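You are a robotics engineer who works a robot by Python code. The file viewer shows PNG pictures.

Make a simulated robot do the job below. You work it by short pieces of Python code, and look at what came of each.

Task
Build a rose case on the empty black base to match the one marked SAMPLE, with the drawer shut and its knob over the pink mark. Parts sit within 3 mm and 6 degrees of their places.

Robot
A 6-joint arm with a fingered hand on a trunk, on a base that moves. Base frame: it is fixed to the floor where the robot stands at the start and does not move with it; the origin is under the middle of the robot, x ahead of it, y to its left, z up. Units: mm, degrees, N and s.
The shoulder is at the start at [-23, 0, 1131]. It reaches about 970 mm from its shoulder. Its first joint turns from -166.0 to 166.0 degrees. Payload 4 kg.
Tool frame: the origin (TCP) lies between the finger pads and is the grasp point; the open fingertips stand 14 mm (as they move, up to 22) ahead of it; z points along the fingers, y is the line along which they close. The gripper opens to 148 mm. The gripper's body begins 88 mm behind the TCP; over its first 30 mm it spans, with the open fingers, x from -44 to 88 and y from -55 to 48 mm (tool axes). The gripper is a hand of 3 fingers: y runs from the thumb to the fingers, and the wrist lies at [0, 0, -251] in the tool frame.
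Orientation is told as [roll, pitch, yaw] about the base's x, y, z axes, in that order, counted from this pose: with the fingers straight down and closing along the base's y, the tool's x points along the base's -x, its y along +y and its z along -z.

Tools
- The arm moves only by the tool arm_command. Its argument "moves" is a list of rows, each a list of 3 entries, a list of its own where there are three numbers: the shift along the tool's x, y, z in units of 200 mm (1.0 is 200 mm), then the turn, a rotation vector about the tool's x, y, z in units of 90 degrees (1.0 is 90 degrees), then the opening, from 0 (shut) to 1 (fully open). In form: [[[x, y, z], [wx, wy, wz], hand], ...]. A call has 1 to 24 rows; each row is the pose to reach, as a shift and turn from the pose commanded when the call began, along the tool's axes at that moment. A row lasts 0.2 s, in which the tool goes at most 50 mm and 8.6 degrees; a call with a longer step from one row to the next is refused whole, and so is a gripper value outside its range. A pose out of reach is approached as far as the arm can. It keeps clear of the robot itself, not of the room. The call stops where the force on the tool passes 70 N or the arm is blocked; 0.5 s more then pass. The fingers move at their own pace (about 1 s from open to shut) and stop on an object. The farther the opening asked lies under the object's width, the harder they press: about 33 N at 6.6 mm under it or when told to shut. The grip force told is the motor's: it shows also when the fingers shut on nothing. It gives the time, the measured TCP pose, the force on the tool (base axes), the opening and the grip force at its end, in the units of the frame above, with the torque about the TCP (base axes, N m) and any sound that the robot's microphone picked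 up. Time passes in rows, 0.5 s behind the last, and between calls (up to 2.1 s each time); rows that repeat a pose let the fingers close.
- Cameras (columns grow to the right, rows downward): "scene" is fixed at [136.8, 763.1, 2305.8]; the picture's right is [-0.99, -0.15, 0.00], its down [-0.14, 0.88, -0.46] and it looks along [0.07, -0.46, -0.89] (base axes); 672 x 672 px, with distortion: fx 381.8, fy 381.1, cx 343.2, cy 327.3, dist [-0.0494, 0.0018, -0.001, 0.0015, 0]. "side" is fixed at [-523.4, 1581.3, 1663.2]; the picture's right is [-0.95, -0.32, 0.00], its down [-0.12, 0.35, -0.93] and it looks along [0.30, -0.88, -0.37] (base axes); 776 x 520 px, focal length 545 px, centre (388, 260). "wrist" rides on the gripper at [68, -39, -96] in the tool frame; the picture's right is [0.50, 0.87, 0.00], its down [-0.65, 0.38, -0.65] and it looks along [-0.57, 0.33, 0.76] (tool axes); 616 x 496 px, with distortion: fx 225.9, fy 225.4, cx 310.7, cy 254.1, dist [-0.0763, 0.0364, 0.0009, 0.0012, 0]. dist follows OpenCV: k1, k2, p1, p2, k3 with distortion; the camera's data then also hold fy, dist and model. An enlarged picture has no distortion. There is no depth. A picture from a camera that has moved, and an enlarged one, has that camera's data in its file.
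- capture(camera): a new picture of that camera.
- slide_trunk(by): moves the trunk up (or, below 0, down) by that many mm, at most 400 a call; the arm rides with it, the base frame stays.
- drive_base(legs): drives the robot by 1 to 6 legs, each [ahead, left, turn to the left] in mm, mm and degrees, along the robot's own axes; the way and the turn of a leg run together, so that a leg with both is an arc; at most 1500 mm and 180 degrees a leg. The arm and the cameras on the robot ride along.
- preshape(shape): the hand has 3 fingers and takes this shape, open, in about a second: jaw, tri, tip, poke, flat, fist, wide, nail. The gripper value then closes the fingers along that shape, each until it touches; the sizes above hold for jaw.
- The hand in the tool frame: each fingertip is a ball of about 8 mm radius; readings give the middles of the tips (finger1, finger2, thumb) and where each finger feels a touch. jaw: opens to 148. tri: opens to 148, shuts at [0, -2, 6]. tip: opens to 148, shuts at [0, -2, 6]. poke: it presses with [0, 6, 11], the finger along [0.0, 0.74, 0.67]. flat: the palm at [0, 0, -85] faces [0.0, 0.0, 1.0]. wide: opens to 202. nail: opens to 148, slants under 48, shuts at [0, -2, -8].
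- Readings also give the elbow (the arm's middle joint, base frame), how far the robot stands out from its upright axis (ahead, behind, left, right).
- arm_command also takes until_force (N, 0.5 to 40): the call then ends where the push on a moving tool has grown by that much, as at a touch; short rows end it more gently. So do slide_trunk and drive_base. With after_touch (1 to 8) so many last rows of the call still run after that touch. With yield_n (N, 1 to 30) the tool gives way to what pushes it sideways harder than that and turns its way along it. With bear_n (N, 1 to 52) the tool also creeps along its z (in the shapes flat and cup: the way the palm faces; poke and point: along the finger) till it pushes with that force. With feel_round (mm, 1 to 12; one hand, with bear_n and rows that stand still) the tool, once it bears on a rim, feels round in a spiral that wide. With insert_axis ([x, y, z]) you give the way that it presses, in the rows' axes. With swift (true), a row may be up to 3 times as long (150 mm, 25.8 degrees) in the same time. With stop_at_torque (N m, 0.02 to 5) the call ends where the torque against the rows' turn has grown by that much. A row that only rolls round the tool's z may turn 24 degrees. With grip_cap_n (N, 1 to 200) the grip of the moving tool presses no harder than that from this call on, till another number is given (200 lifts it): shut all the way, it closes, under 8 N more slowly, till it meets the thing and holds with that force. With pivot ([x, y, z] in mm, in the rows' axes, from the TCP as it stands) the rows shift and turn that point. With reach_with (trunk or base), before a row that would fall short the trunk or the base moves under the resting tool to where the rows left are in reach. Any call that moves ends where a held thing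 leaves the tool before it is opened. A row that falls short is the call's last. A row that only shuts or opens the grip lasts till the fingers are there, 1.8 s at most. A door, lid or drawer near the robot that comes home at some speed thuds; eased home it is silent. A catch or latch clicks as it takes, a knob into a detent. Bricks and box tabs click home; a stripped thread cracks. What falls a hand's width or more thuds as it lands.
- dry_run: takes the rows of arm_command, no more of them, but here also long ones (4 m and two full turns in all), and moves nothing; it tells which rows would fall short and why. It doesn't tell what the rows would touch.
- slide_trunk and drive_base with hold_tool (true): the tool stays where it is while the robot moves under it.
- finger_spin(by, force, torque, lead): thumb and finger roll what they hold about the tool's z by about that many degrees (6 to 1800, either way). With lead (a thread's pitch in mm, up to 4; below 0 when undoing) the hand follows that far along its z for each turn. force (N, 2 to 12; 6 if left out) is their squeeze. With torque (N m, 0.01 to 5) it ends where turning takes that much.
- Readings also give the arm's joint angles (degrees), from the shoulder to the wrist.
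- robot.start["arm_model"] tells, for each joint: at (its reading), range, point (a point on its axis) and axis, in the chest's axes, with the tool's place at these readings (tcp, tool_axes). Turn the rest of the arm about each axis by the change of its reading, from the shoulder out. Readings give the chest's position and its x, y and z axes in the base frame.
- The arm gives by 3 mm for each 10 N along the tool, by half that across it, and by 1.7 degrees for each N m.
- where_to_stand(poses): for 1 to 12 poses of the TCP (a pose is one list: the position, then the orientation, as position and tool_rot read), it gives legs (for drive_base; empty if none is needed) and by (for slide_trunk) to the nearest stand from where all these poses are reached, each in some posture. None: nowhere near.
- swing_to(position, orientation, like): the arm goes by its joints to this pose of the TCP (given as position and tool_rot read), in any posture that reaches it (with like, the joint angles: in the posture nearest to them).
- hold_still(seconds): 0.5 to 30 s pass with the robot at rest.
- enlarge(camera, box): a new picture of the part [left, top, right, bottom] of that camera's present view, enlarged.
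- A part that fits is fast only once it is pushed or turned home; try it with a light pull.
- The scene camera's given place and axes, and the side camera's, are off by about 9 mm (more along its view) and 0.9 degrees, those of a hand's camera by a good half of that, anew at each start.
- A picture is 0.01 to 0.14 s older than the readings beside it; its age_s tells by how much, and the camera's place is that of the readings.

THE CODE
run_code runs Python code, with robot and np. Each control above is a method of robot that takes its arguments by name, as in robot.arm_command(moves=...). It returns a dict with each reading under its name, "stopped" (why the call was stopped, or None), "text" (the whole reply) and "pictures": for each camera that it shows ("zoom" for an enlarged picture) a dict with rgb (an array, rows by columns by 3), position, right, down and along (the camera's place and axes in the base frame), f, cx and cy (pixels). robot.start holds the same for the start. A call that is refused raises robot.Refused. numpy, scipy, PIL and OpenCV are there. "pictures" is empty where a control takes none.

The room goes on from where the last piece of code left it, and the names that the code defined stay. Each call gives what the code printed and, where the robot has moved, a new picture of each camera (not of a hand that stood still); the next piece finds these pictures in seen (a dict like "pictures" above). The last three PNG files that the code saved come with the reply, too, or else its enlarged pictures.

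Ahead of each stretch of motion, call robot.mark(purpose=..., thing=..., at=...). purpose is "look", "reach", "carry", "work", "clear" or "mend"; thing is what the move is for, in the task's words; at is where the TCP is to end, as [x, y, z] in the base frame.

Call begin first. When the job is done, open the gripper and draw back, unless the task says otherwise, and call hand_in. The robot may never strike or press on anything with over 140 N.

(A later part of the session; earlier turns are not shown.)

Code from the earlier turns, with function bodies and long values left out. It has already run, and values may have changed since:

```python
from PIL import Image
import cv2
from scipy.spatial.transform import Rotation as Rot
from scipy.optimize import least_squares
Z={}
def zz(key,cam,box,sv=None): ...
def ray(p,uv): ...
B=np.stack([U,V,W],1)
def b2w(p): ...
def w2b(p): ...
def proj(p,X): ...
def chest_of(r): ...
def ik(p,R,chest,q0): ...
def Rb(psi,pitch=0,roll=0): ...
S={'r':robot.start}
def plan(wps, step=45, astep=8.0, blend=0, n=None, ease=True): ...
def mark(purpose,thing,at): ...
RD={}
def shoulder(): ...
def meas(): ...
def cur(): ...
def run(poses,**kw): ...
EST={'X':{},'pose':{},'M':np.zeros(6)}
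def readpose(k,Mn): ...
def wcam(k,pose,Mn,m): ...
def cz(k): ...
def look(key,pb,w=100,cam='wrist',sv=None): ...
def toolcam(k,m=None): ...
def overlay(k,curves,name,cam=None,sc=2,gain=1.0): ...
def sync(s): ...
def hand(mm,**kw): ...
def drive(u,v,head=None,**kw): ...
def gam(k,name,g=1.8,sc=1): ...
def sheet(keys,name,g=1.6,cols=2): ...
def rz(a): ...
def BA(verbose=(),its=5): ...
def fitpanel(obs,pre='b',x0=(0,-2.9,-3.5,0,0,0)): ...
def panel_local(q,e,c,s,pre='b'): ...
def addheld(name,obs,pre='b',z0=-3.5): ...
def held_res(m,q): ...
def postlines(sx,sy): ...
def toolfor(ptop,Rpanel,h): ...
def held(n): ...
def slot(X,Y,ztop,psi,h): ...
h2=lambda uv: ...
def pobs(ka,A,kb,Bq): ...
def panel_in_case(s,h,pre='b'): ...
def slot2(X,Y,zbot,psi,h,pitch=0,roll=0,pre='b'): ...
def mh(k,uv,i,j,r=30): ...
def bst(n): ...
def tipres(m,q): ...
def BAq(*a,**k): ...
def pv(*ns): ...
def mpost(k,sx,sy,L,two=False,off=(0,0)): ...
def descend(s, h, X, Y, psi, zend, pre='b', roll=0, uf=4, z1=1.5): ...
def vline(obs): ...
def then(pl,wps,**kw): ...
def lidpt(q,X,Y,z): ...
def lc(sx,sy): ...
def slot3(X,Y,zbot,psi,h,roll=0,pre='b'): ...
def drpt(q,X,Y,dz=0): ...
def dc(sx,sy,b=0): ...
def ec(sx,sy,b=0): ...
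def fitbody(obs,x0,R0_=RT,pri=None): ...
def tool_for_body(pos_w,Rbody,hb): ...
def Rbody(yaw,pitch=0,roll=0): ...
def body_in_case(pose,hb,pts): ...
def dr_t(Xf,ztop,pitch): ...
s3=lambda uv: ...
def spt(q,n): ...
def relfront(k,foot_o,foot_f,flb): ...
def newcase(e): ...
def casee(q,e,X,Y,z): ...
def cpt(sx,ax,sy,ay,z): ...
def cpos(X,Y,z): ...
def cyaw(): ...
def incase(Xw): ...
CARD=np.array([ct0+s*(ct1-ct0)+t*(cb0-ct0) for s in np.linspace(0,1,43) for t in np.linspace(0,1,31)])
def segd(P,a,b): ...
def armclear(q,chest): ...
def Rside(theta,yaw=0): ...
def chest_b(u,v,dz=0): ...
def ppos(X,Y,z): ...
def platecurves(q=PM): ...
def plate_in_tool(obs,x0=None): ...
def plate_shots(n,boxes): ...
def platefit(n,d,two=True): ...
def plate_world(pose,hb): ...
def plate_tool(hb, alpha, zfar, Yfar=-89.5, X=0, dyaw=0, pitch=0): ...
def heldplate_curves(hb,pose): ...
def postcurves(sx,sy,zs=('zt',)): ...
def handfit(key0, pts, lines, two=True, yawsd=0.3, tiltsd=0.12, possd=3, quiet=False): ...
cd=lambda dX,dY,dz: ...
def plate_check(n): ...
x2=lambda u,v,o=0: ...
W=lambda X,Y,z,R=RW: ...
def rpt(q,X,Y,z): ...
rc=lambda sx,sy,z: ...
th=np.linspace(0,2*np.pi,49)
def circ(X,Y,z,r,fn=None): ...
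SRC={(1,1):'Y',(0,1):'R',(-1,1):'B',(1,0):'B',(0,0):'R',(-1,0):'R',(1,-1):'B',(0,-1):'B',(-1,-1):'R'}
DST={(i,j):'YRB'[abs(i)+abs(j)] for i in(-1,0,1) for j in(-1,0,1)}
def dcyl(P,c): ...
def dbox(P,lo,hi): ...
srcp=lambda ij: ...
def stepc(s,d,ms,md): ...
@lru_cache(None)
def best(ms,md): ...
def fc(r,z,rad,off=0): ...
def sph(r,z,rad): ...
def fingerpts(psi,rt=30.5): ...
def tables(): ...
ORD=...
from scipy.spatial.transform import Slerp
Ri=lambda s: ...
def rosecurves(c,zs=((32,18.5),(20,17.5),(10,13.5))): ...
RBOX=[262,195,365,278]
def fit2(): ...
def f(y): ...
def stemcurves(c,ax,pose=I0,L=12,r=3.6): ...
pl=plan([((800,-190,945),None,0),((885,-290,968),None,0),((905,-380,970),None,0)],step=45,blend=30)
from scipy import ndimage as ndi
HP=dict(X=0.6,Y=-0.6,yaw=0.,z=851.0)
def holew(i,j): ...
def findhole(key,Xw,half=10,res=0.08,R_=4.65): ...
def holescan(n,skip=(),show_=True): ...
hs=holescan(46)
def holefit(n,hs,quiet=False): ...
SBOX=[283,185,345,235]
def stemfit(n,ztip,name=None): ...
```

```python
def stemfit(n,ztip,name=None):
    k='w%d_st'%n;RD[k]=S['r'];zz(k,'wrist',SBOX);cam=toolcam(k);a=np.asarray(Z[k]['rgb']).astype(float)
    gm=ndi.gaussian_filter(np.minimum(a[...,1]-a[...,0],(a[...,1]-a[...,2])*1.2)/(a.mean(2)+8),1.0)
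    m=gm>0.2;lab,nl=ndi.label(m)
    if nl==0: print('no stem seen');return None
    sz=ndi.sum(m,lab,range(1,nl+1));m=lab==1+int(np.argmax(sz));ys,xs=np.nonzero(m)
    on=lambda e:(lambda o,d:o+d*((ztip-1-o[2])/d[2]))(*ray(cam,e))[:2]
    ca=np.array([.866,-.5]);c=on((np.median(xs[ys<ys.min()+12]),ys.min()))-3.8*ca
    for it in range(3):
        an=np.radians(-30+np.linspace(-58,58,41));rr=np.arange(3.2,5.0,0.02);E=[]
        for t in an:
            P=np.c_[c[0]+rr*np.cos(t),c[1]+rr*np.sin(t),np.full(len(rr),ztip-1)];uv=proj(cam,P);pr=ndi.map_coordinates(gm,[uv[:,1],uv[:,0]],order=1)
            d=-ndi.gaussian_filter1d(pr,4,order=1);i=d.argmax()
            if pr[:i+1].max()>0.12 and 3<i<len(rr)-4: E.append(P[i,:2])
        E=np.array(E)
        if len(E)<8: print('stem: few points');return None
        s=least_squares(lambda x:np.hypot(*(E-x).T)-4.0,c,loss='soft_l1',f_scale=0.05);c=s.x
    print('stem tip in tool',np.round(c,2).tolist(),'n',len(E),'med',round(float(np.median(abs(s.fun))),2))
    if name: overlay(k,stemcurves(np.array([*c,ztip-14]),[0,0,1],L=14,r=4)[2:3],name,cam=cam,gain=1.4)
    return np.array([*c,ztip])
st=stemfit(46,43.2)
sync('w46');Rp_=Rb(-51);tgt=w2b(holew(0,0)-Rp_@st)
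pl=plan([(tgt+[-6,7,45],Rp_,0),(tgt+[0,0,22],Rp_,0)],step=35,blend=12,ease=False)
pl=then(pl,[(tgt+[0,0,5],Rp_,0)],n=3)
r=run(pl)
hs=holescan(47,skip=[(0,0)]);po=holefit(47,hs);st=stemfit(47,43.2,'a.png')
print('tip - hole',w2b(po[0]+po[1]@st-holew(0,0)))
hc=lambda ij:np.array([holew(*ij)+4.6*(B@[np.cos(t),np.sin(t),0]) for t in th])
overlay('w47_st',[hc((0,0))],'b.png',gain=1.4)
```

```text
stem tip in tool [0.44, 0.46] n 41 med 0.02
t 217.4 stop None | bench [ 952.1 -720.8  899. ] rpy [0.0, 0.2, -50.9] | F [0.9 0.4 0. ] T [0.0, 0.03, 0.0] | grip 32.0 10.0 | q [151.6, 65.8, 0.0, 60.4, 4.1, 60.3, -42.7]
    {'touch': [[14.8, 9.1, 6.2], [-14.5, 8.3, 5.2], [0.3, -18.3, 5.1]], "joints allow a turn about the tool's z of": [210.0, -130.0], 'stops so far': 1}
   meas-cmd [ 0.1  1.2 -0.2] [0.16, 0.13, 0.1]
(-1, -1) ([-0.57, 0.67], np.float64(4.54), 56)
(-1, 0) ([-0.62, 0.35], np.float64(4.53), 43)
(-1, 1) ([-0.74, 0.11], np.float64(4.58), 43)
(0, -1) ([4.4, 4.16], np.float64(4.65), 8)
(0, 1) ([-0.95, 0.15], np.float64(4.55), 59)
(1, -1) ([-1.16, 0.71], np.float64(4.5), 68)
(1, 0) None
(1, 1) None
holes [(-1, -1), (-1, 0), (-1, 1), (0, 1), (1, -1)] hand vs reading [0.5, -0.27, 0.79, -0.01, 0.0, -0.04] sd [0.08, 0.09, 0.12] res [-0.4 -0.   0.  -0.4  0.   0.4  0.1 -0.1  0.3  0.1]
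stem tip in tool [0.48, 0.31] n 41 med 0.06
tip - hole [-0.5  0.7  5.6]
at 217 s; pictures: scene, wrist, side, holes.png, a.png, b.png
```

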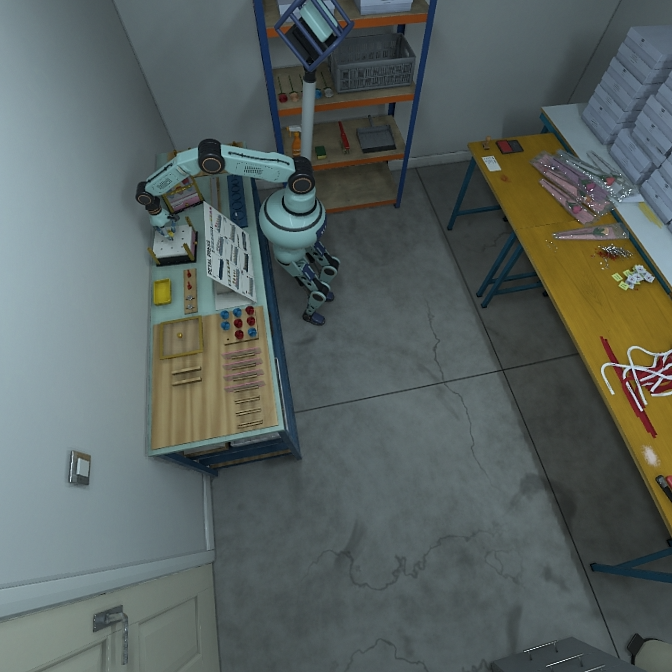

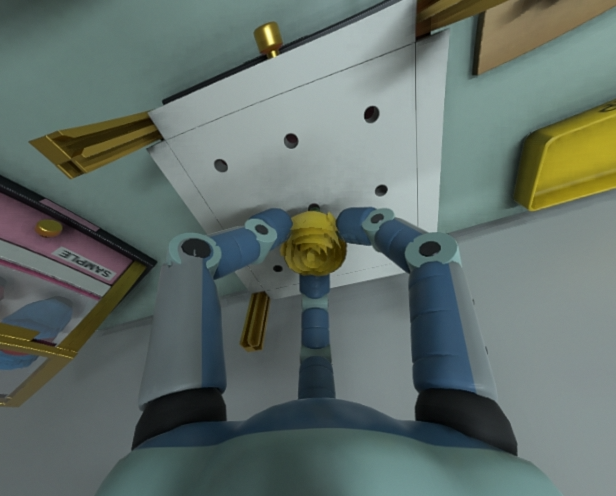

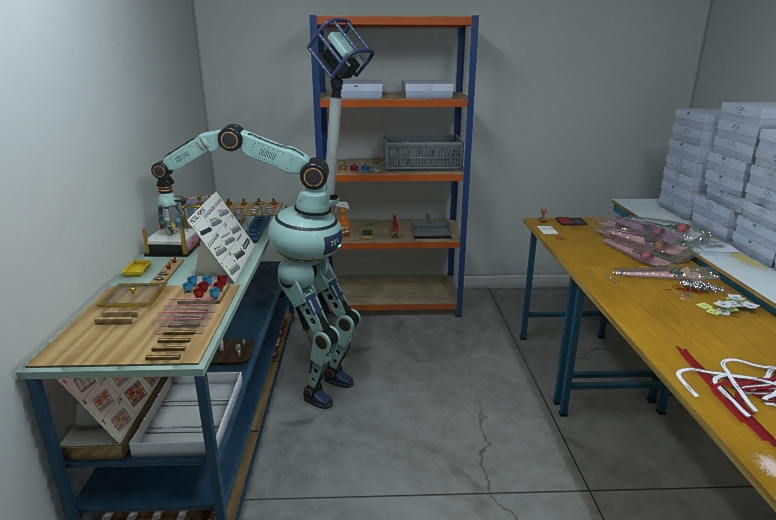

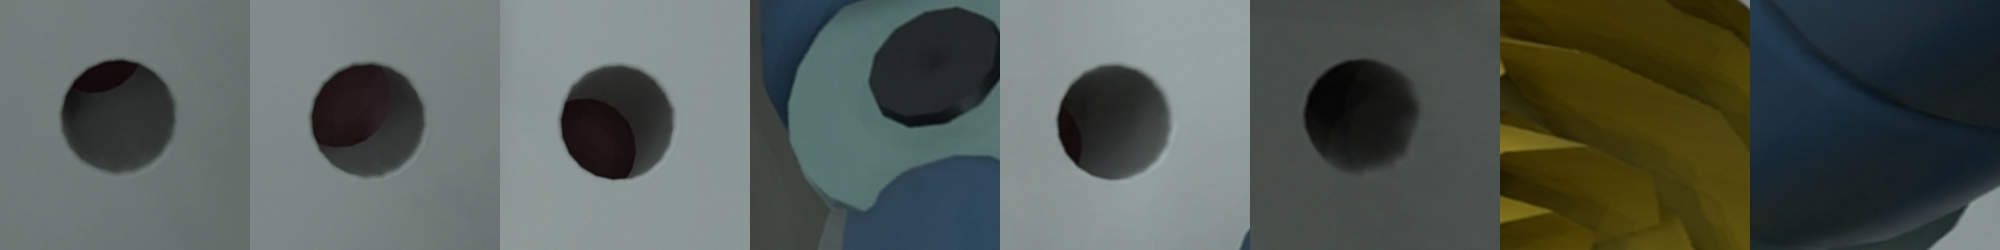

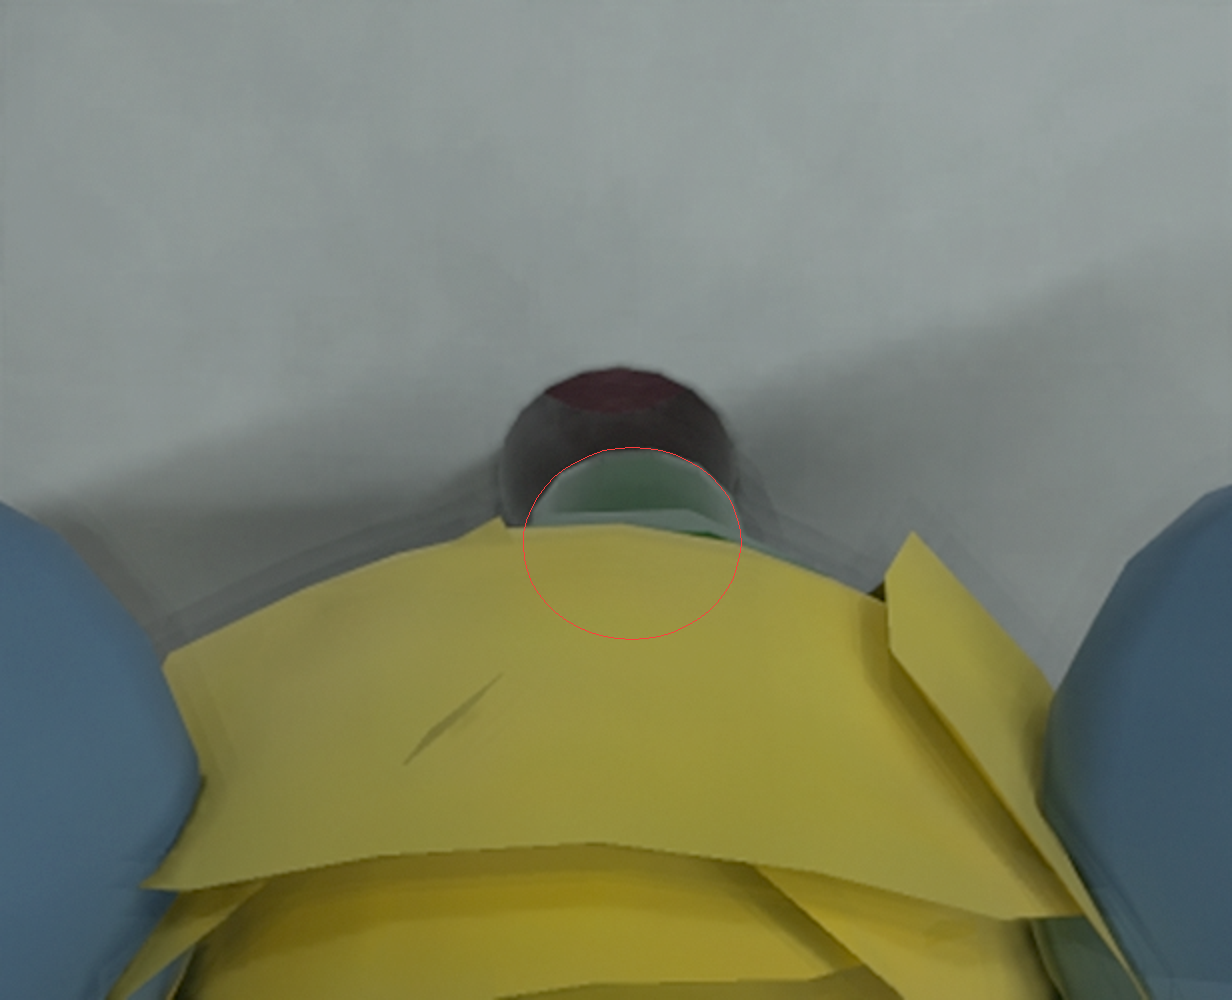

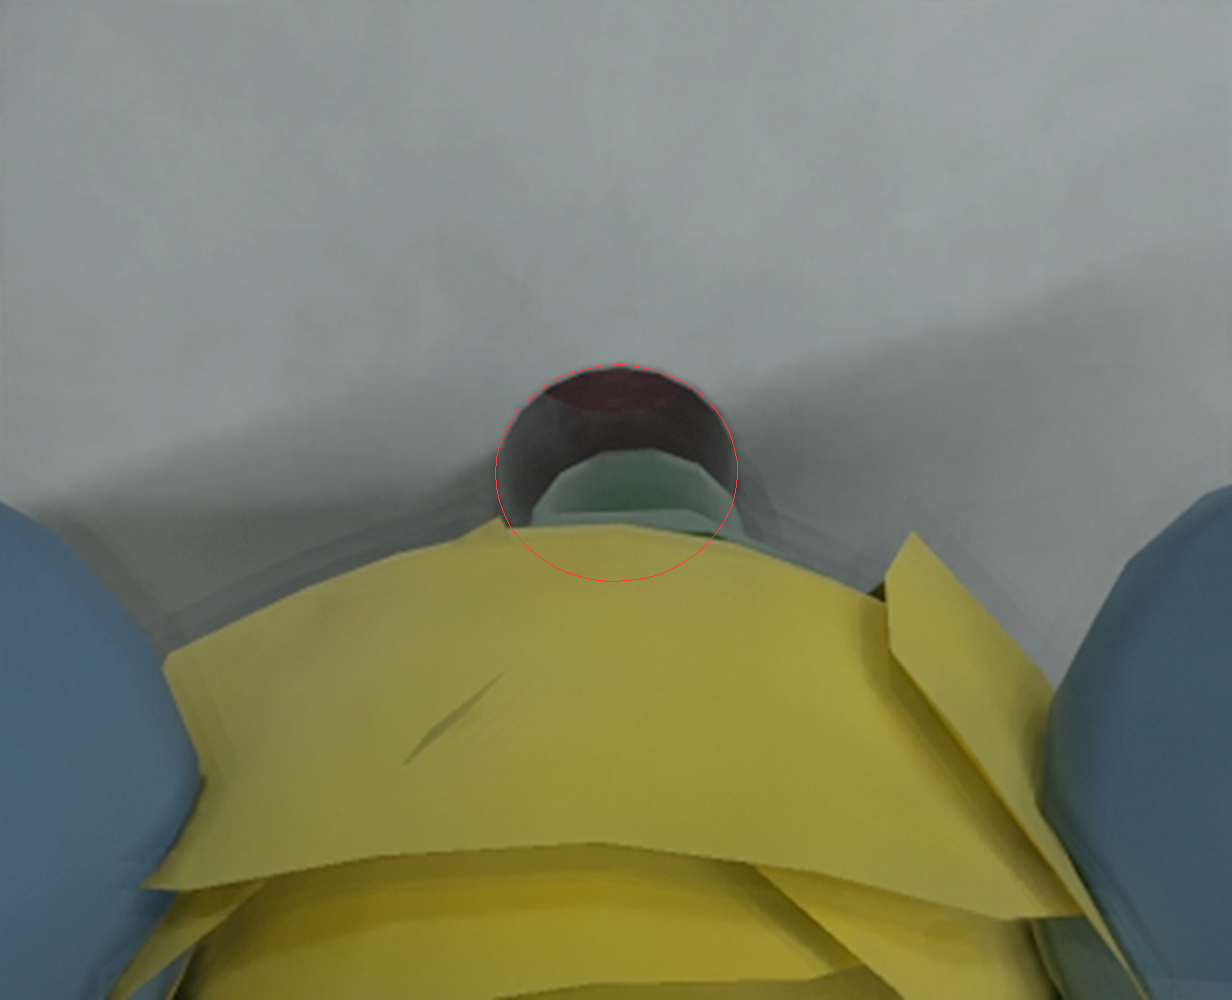

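```python
def insert(n,ij,st,gain=0.85,depth=15.2,uf=2.5):
    po=EST['pose']['w%d'%n];sync('w%d'%n);p,R=cur();pb=w2b(p);e=w2b(po[0]+po[1]@st-holew(*ij))
    c=-gain*np.array([e[0],e[1],0])
    pl=plan([(pb+c+[0,0,-(e[2]-2.5)],R,0)],n=1);pl=then(pl,[(pb+c+[0,0,-e[2]-depth],R,0)],n=5,ease=False)
    r=run(pl,until_force=uf);print('sank',round(pb[2]-e[2]-(r['position'][2]+(pb[2]-RD['w%d_st'%n]['position'][2])),1),'mm');return r
r=insert(47,(0,0),st)
RD['w48_r']=S['r'];zz('w48_r','wrist',RBOX);gam('w48_r','a.png',1.4,2)
look('d_r48',w2b(holew(0,0))+[0,0,15],w=50,cam='side');gam('d_r48','b.png',1.6,2)
```

```text
t 219.3 stop stopped in row 6: the force on the tool changed by as much as was asked; the commanded pose now lies on the row's line, as far along as the tool got | bench [ 953. -723.  880.] rpy [0.1, 0.1, -50.9] | F [0.2 0.  0.2] T [-0.02, 0.02, 0.01] | grip 32.0 9.8 | q [151.6, 67.5, 0.0, 60.2, 4.2, 58.7, -42.8]
    {'touch': [[15.3, 9.4, 6.7], [-15.3, 9.0, 5.4], [-0.6, -17.9, 5.3]], "joints allow a turn about the tool's z of": [210.0, -130.0], 'stops so far': 1, 'stopped in row 6': "the force on the tool changed by as much as was asked; the commanded pose now lies on the row's line, as far along as the tool got"}
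sank 13.4 mm
at 219 s; pictures: scene, wrist, side, a.png, b.png
```

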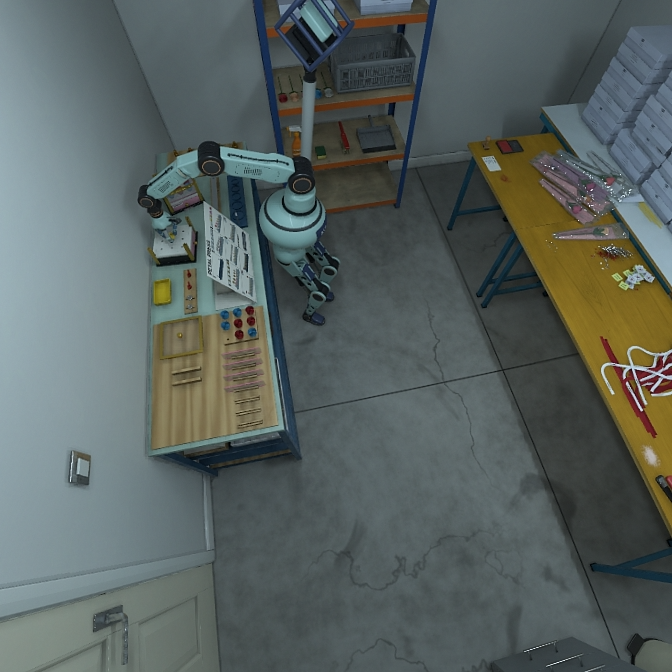

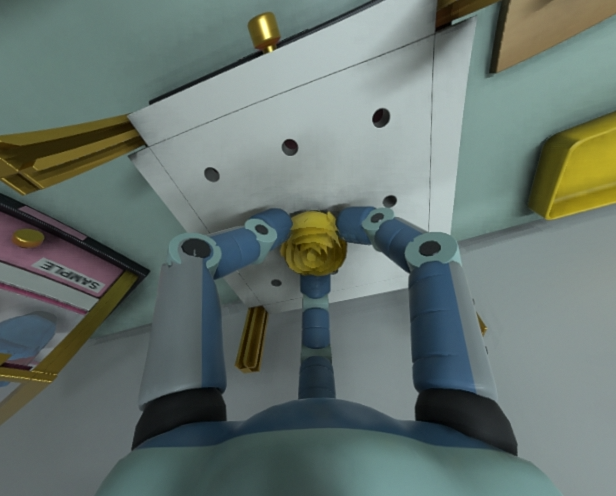

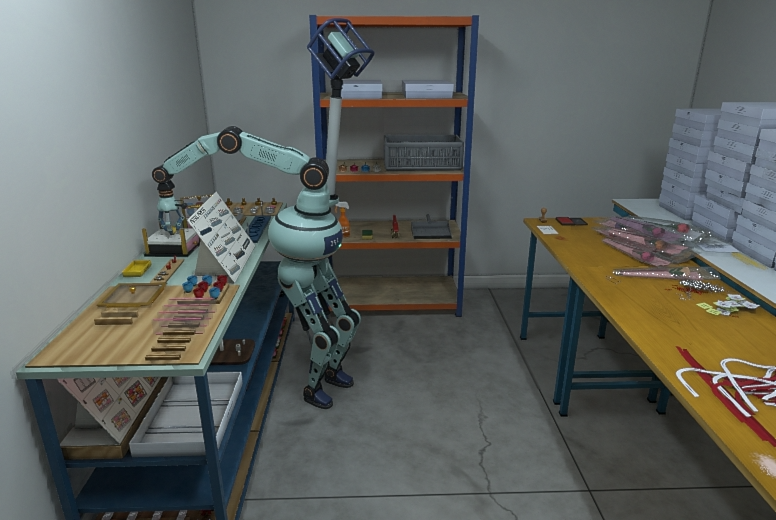

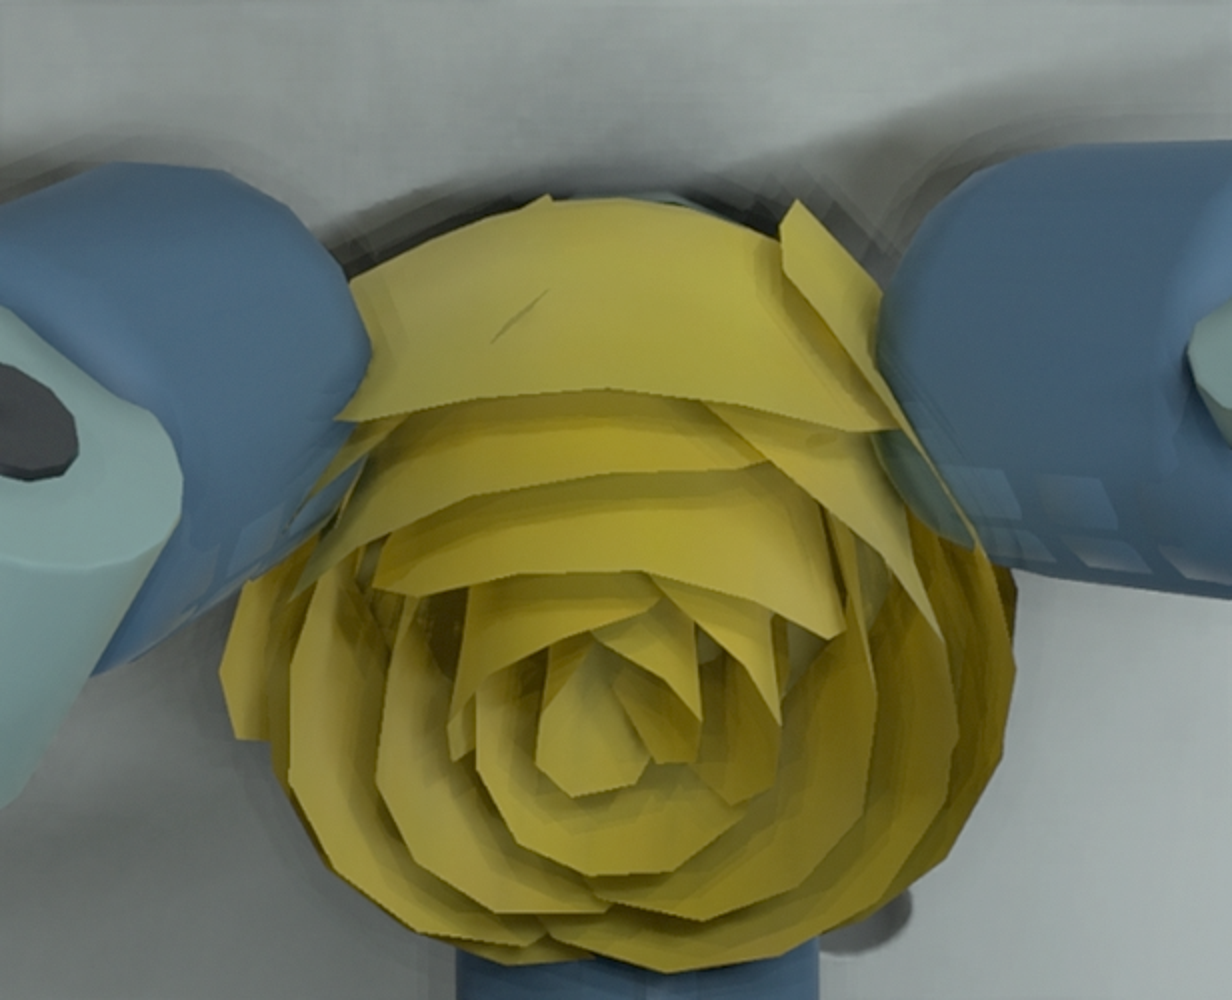

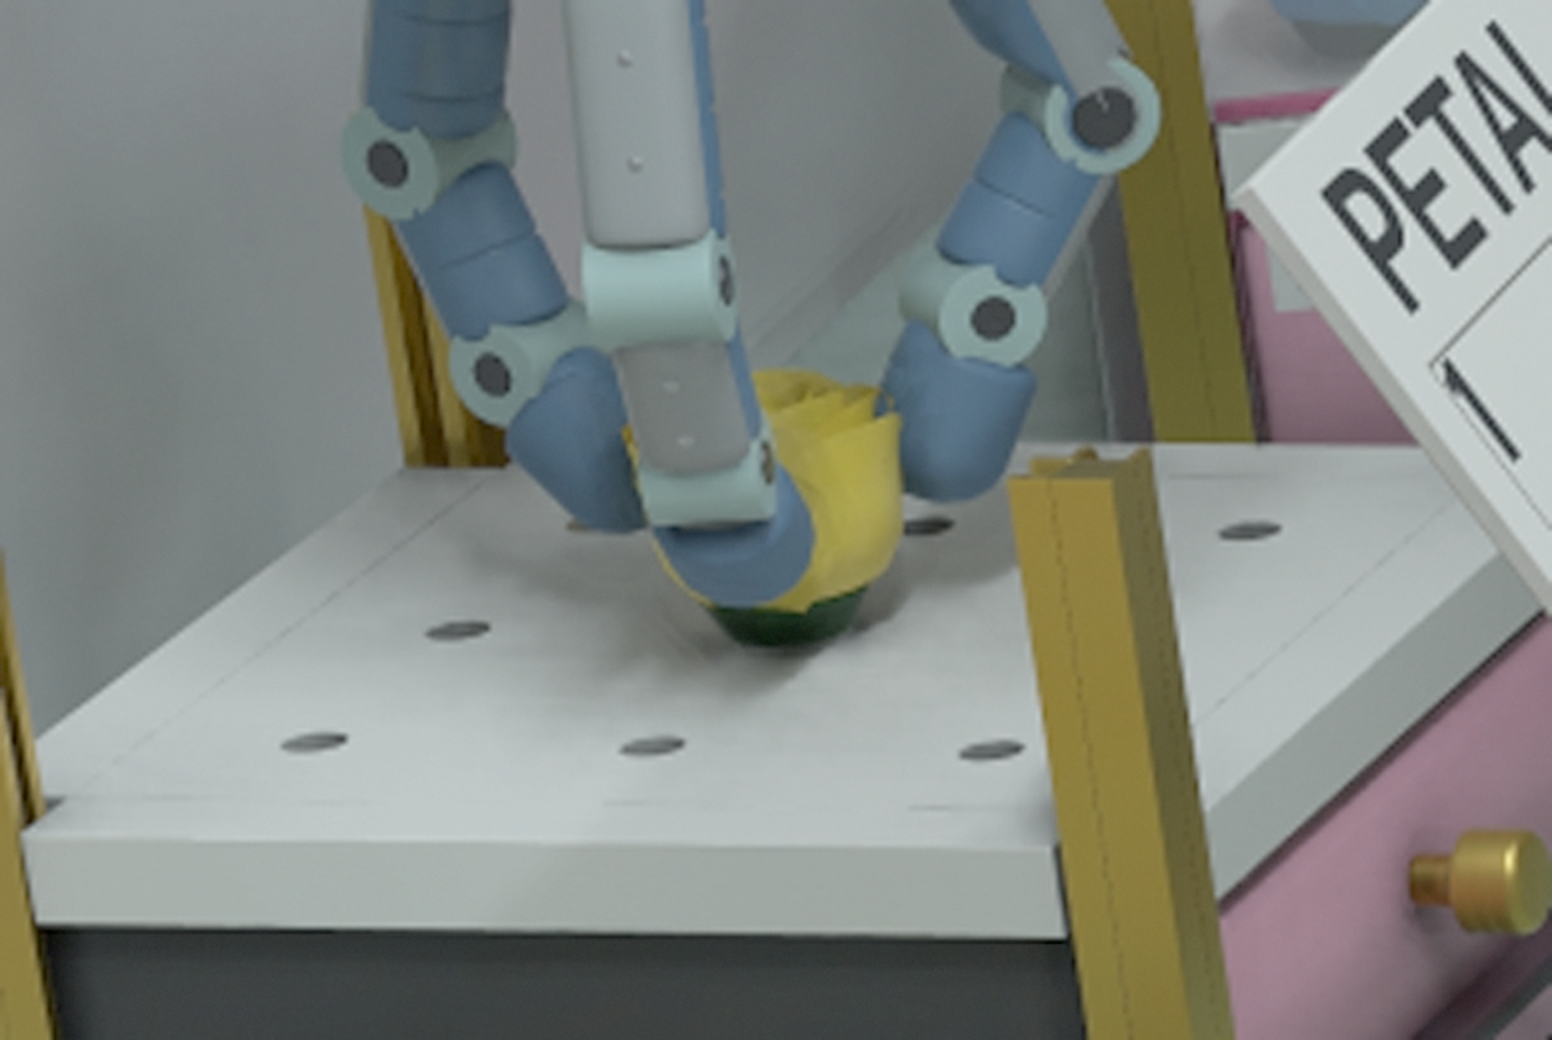

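```python
GC=np.array([-0.6,-0.4,0])   # where the closed fingers centre a rose, tool frame
def grasp_pose(ij,psi,lean=None):
    R=Rb(psi) if lean is None else B@Rot.from_euler('x',-lean,degrees=True).as_matrix()@B.T@Rb(psi)
    return w2b(b2w(srcp(ij)+[0,0,25])-R@(GC+[0,0,6])),R
WA,WB,WC=np.array([905,-430,962.]),np.array([848,-298,955.]),np.array([775,-212,932.])
def path_out(ij,psi,lean=None):
    p,R=cur();pb=w2b(p);g,Rg=grasp_pose(ij,psi,lean);sl=Slerp([0,1],Rot.from_matrix([R,Rg]));Ri=lambda s:sl(s).as_matrix()
    up=pb+[0,0,62];w=[(up,R,None)]
    if np.hypot(up[0]-292.6,up[1]+704.3)>690: w[0]=(up+[-6,0,0],R,None)
    w+=[((min(pb[0],960)-5,pb[1]+70,962),Ri(0.15),None),(WA,Ri(0.6),45),(WB,Ri(0.9),45)]
    if ij!=(1,1): w+=[(WC if ij[1]>=0 else WC+[0,-10,0],Rg,45)]
    w+=[(g+[0,0,75],Rg,45),(g+[0,0,27],Rg,45)]
    pl=plan(w,step=46,blend=22,ease=False);return then(pl,[(g+[0,0,12],Rg,45),(g,Rg,45)],n=3)
def check(pl,verbose=False):
    ch=chest_of(S['r']);q=np.array(S['r']['joint angles'],float);sh=shoulder();m=dict(fore=999,elb=999,up=999,hand=999,cam=999,fing=999);reach=0
    for a,Rr,g in pl:
        q,e=ik(a,Rr,ch,q);c=armclear(q,ch);c['cam']=round(np.linalg.norm(CARD-w2b(a+Rr@np.array([75,-45,-100])),axis=1).min()-20)
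        F=np.array([w2b(a+Rr@np.array([r*np.cos(t),r*np.sin(t),z])) for t in np.radians([270,30,150]) for r,z in((57,-42),(50,-65),(43,-90),(46,-11))])
        c['fing']=round(np.linalg.norm(F[:,None]-CARD[None],axis=2).min()-11)
        reach=max(reach,np.linalg.norm(w2b(a-251*Rr[:,2])-sh))
        for k in m: m[k]=min(m[k],c[k])
        if verbose: print(w2b(a),np.round(q).tolist(),round(e,1),c)
    print(len(pl),'rows; min clearance',m,'reach',round(reach))
S['cmd']=None
for s,d,ps in ORD[1:]:
    print(s,d,ps,end=' ');check(path_out(s,ps))
```

```text
(0, 1) (1, 0) -39 20 rows; min clearance {'fore': 125, 'elb': 182, 'up': 223, 'hand': 41, 'cam': 22, 'fing': 45} reach 692
(-1, 1) (1, 1) -66 21 rows; min clearance {'fore': 125, 'elb': 182, 'up': 223, 'hand': 41, 'cam': 40, 'fing': 44} reach 692
(-1, 0) (-1, 0) -81 21 rows; min clearance {'fore': 125, 'elb': 181, 'up': 222, 'hand': 42, 'cam': 55, 'fing': 48} reach 691
(-1, -1) (0, 1) -69 21 rows; min clearance {'fore': 93, 'elb': 181, 'up': 222, 'hand': 20, 'cam': 43, 'fing': 15} reach 691
(0, -1) (1, -1) -105 20 rows; min clearance {'fore': 52, 'elb': 181, 'up': 222, 'hand': 6, 'cam': 82, 'fing': 3} reach 690
(0, 0) (0, -1) -99 20 rows; min clearance {'fore': 94, 'elb': 181, 'up': 222, 'hand': 43, 'cam': 75, 'fing': 54} reach 691
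(1, -1) (-1, -1) -111 19 rows; min clearance {'fore': 28, 'elb': 181, 'up': 222, 'hand': 5, 'cam': 88, 'fing': 23} reach 690
(1, 0) (-1, 1) -69 19 rows; min clearance {'fore': 71, 'elb': 166, 'up': 222, 'hand': 42, 'cam': 43, 'fing': 45} reach 691
at 219 s; pictures: none, as the robot has not moved
```

```python
NAME={'Y':'yellow rose','R':'red rose','B':'blue rose'}
def rose_outline(k,ij):
    overlay(k,[np.array([GC+[r*np.cos(t),r*np.sin(t),31-z] for t in th]) for z,r in((32,18.9),(20,17.5),(10,14.5))]+[GC+[0,0,-2]],'a.png',cam=toolcam(k),gain=1.4)
def release_and_fetch(n,prev,ij,psi,lean=None,uf=None):
    p,R=cur();mark('clear',NAME[prev],w2b(p)+[0,0,62]);r=hand(42)
    pl=path_out(ij,psi,lean);mark('reach',NAME[SRC[ij]],w2b(pl[-1][0]))
    if uf: r=run(pl[:-4]);r=run(pl[-4:],until_force=uf)
    else: r=run(pl)
    k='w%d_r'%n;RD[k]=S['r'];zz(k,'wrist',RBOX);rose_outline(k,ij)
    look('s_c%d'%n,w2b(cpos(0,0,865)),w=56,cam='scene');gam('s_c%d'%n,'b.png',1.4,1)
    return r
S['cmd']=readpose('w48_r',EST['Mn'])
r=release_and_fetch(49,'Y',(0,1),-39)
```

```text
t 220.4 stop None | bench [ 953.  -723.   879.6] rpy [0.0, 0.1, -50.9] | F [ 0.6 -0.4 -1.4] T [-0.02, 0.01, -0.03] | grip 41.8 0.1 | q [151.6, 67.6, 0.0, 60.2, 4.2, 58.7, -42.8]
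    {'mean force': [0.12, -0.04, 0.63], "joints allow a turn about the tool's z of": [210.0, -130.0], 'stops so far': 1}
   meas-cmd [ 0.9 -0.1 -0.3] [-0.04, 0.04, -0.0]
t 224.7 stop None | bench [ 674.8 -144.5  835. ] rpy [0.1, -0.2, -39.3] | F [ 0.4 -0.3  0.5] T [0.01, 0.02, 0.01] | grip 44.9 0.1 | q [94.0, 69.8, 0.0, 51.6, 8.1, 59.3, 1.3]
    {"joints allow a turn about the tool's z of": [170.0, -170.0], 'stops so far': 1}
   meas-cmd [-0.3 -0.2  1.3] [-0.05, -0.22, -0.3]
at 225 s; pictures: scene, wrist, side, a.png, b.png
```

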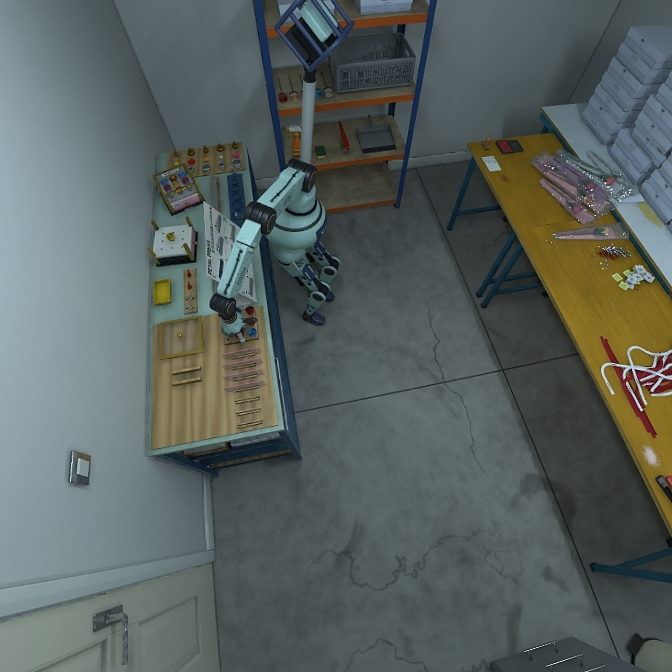

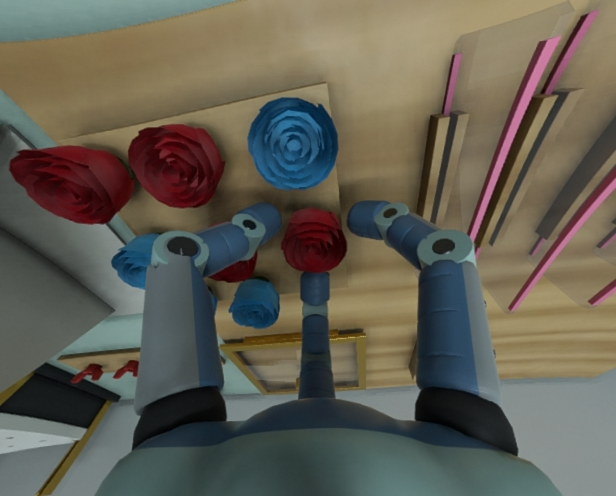

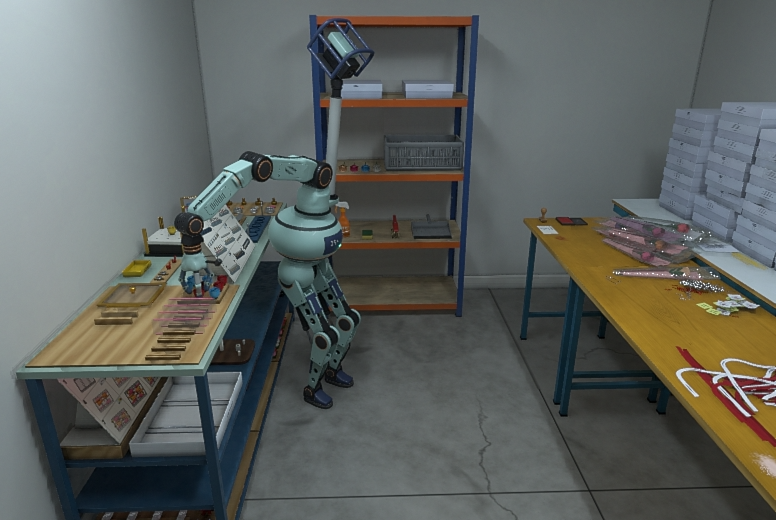

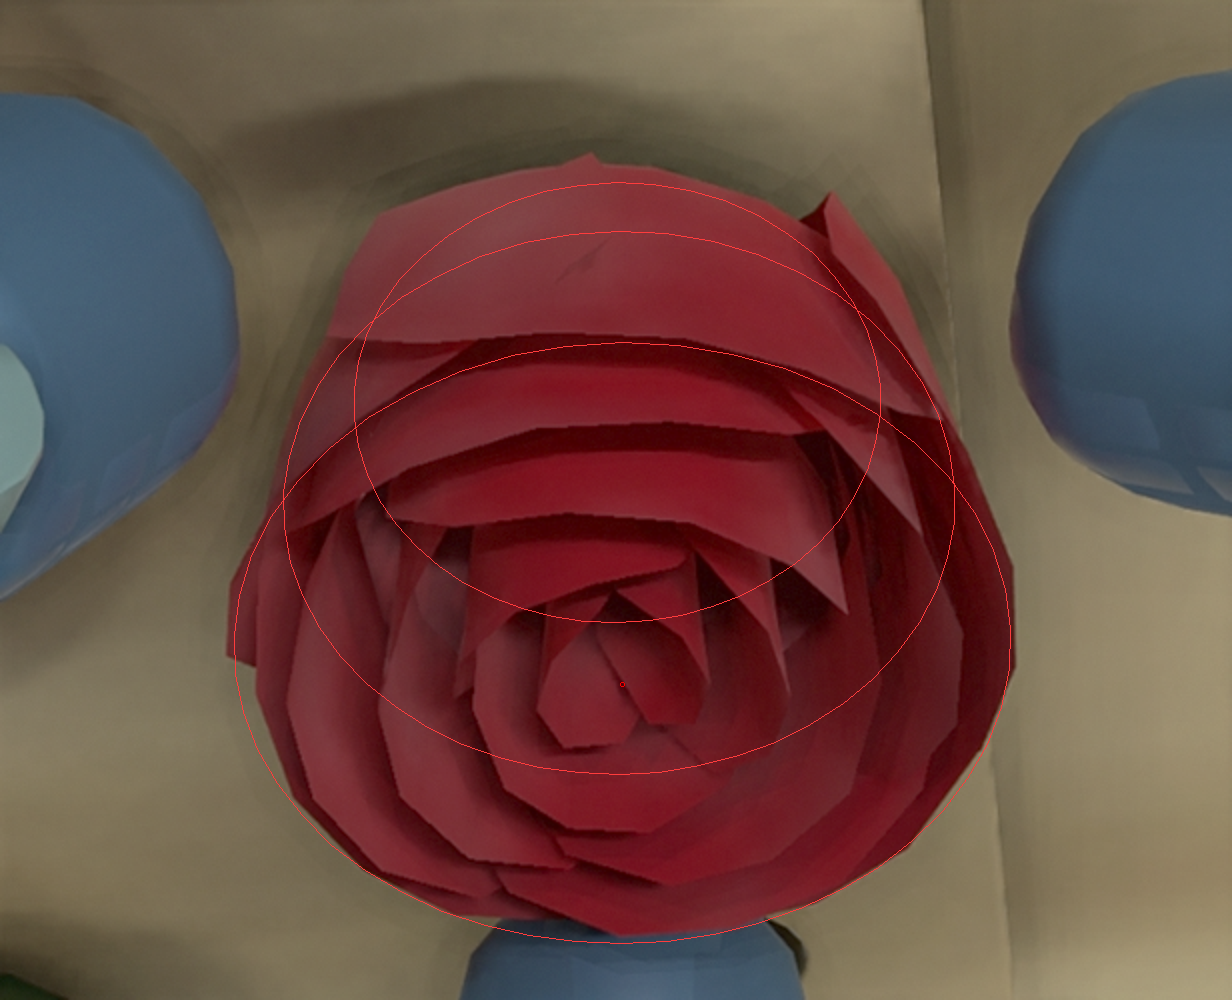

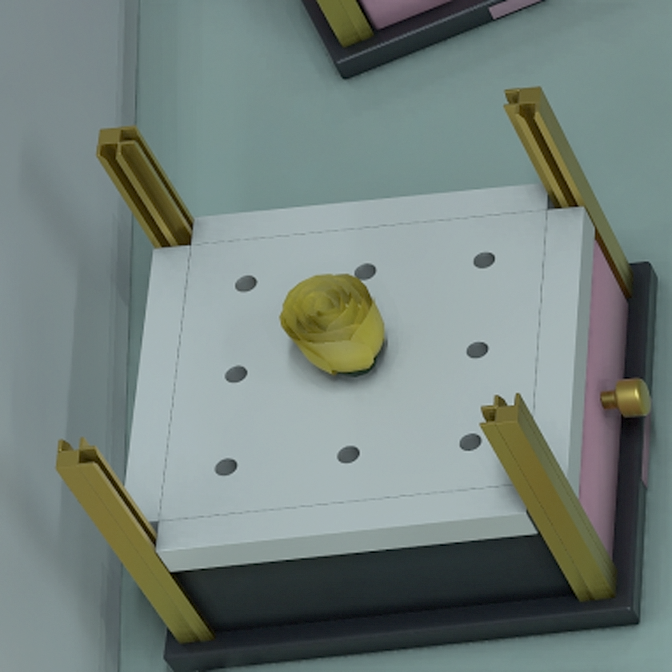

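```python
PLACED=[(0,0)]
def path_in(src,ij,R,st):
    p,_=cur();pb=w2b(p);tgt=w2b(holew(*ij)-R@st)
    w=[(pb+[0,0,18],R,0),(pb+[0,0,78],R,0),(WC if src[1]>=0 else WC+[0,-10,0],R,0),(WB,R,0),(WA,R,0),((min(tgt[0],975)-5,tgt[1]+60,964),R,0),(tgt+[-1,3,48],R,0),(tgt+[0,0,22],R,0)]
    pl=plan([w[0]],n=2);pl=then(pl,w[1:],step=46,blend=20,ease=False);return then(pl,[(tgt+[0,0,5],R,0)],n=3)
def grip_and_bring(n,src,ij,ztip,dz=0):
    p,R=cur()
    if dz: p=p+[0,0,dz];r=run([(p,R,S['g'])])
    r=run([(p,R,0)],grip_cap_n=10)
    if not 27<r['grip_width']<38: print('odd grip');return None
    pl=path_in(src,ij,R,np.array([0,0,ztip]));check(pl);mark('carry',NAME[SRC[src]],w2b(pl[-1][0])-[0,0,19])
    r=run(pl);hs=holescan(n,skip=PLACED+[ij],show_=False);st=stemfit(n,ztip)
    po=holefit(n,hs) if len(hs)>=2 else None
    if po is not None and st is not None:
        print('tip - hole',w2b(po[0]+po[1]@st-holew(*ij)))
        overlay('w%d_st'%n,[hc(ij)]+stemcurves(st-[0,0,14],[0,0,1],po,L=14,r=4)[2:3],'a.png',gain=1.4)
    else: gam('w%d_st'%n,'a.png',1.4,2)
    import os
    if os.path.exists('holes.png'): os.remove('holes.png')
    return st
st=grip_and_bring(50,(0,1),(1,0),44.2)
```

```text
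t 225.8 stop None | bench [ 674.9 -144.3  835.1] rpy [0.1, -0.2, -39.3] | F [-0.4  0.5  0.5] T [0.04, -0.01, 0.02] | grip 33.3 8.7 | q [94.0, 69.7, 0.0, 51.6, 8.2, 59.3, 1.3]
    {'mean force': [-0.13, -0.17, 0.07], 'touch': [[14.0, 8.0, 5.7], [-15.0, 8.7, 4.7], [-0.1, -18.9, 5.5]], "joints allow a turn about the tool's z of": [170.0, -170.0], 'stops so far': 1}
   meas-cmd [-0.2 -0.   1.4] [-0.05, -0.22, -0.3]
22 rows; min clearance {'fore': 126, 'elb': 114, 'up': 131, 'hand': 41, 'cam': 16, 'fing': 44} reach 710
t 230.5 stop None | bench [1004.4 -724.1  899.4] rpy [-0.2, -0.1, -39.2] | F [ 0.7  0.4 -0.6] T [-0.02, -0.02, 0.02] | grip 33.1 6.8 | q [151.6, 78.8, 0.0, 33.2, 3.3, 74.3, -53.2]
    {'touch': [[14.0, 8.0, 6.1], [-15.3, 8.4, 4.8], [-0.1, -18.9, 5.2]], "joints allow a turn about the tool's z of": [220.0, -110.0], 'stops so far': 1}
   meas-cmd [ 2.5  0.8 -0.8] [-0.22, 0.05, -0.2]
stem tip in tool [-1.33, -0.47] n 38 med 0.08
holes [(0, -1), (0, 1), (1, -1), (1, 1)] hand vs reading [-0.46, 0.12, 1.87, 0.01, 0.01, -0.02] sd [0.1, 0.11, 0.13] res [-0.4 -0.2 -0.   0.1  0.1  0.1  0.4  0.2]
tip - hole [ 2.1 -0.6  6.3]
at 231 s; pictures: scene, wrist, side, a.png
```

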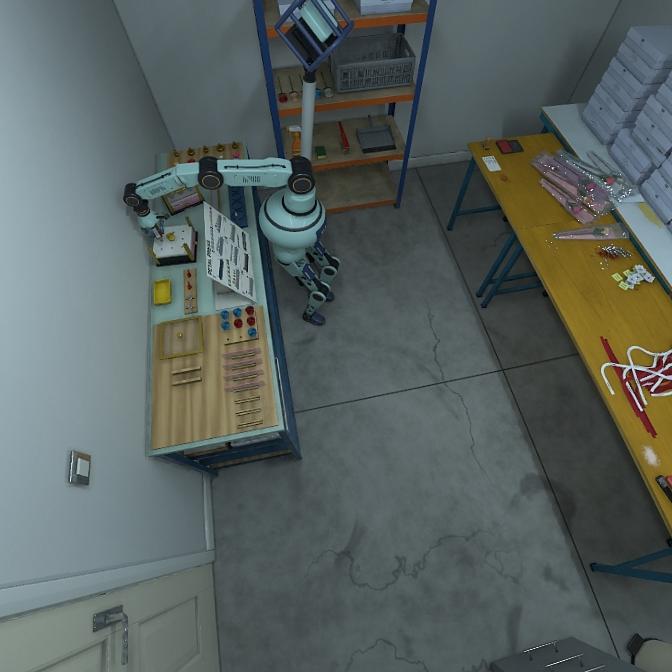

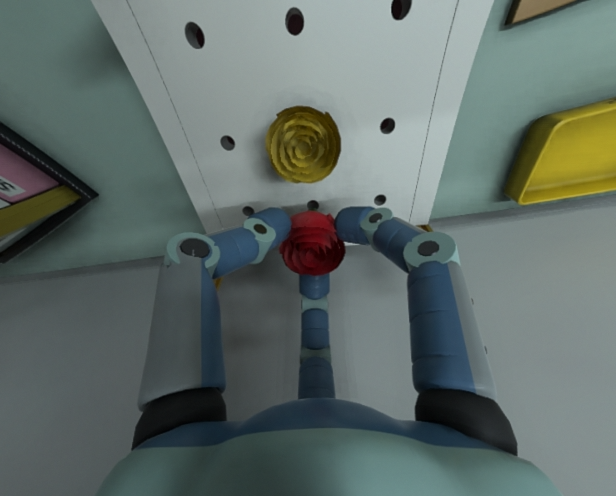

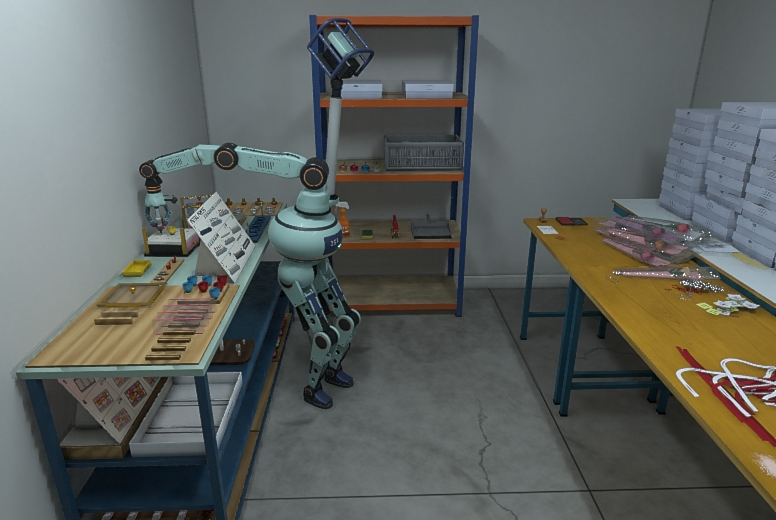

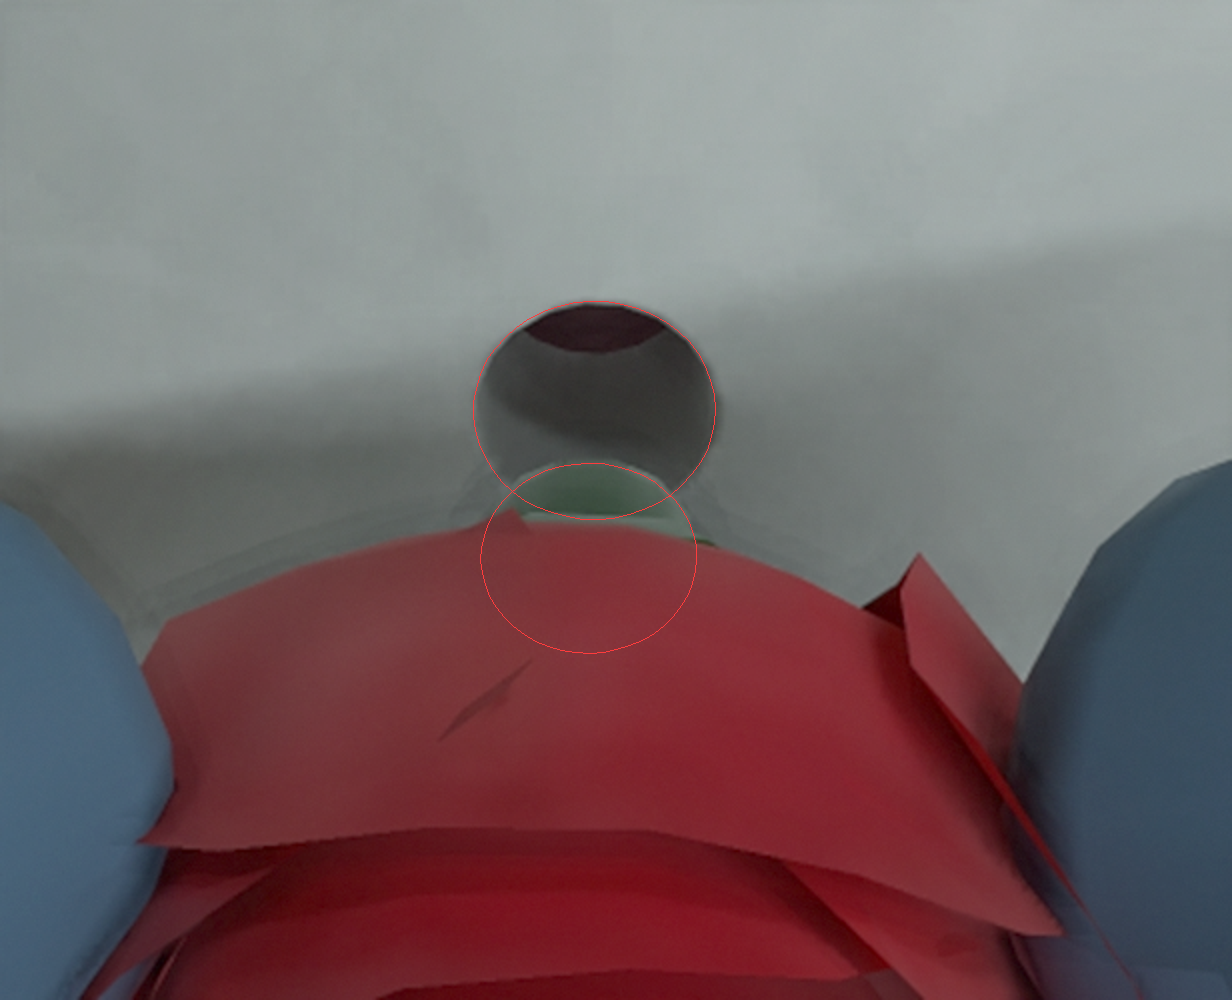

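```python
st=stemfit(50,43.8)
r=insert(50,(1,0),st,gain=0.95)
def after_insert(n,ij):
    RD['w%d_r'%n]=S['r'];zz('w%d_r'%n,'wrist',RBOX)
    look('d_r%d'%n,w2b(holew(*ij))+[0,0,15],w=50,cam='side');sheet(['w%d_r'%n,'d_r%d'%n],'a.png',1.5)
after_insert(51,(1,0))
```

```text
stem tip in tool [-1.2, -0.69] n 37 med 0.09
t 231.8 stop stopped in row 4: the force on the tool changed by as much as was asked; the commanded pose now lies on the row's line, as far along as the tool got | bench [1000.7 -723.8  894.8] rpy [-0.1, -0.1, -39.2] | F [-1.  -0.1  0.5] T [-0.02, 0.02, -0.02] | grip 32.6 8.5 | q [151.5, 78.2, 0.0, 35.6, 3.4, 72.5, -53.3]
    {'touch': [[13.5, 8.0, 5.4], [-14.9, 9.0, 5.1], [-0.2, -19.6, 5.4]], "joints allow a turn about the tool's z of": [220.0, -110.0], 'stops so far': 1, 'stopped in row 4': "the force on the tool changed by as much as was asked; the commanded pose now lies on the row's line, as far along as the tool got"}
sank -2.1 mm
a.png ['w51_r', 'd_r51'] tile 776 520
at 232 s; pictures: scene, wrist, side, a.png
```

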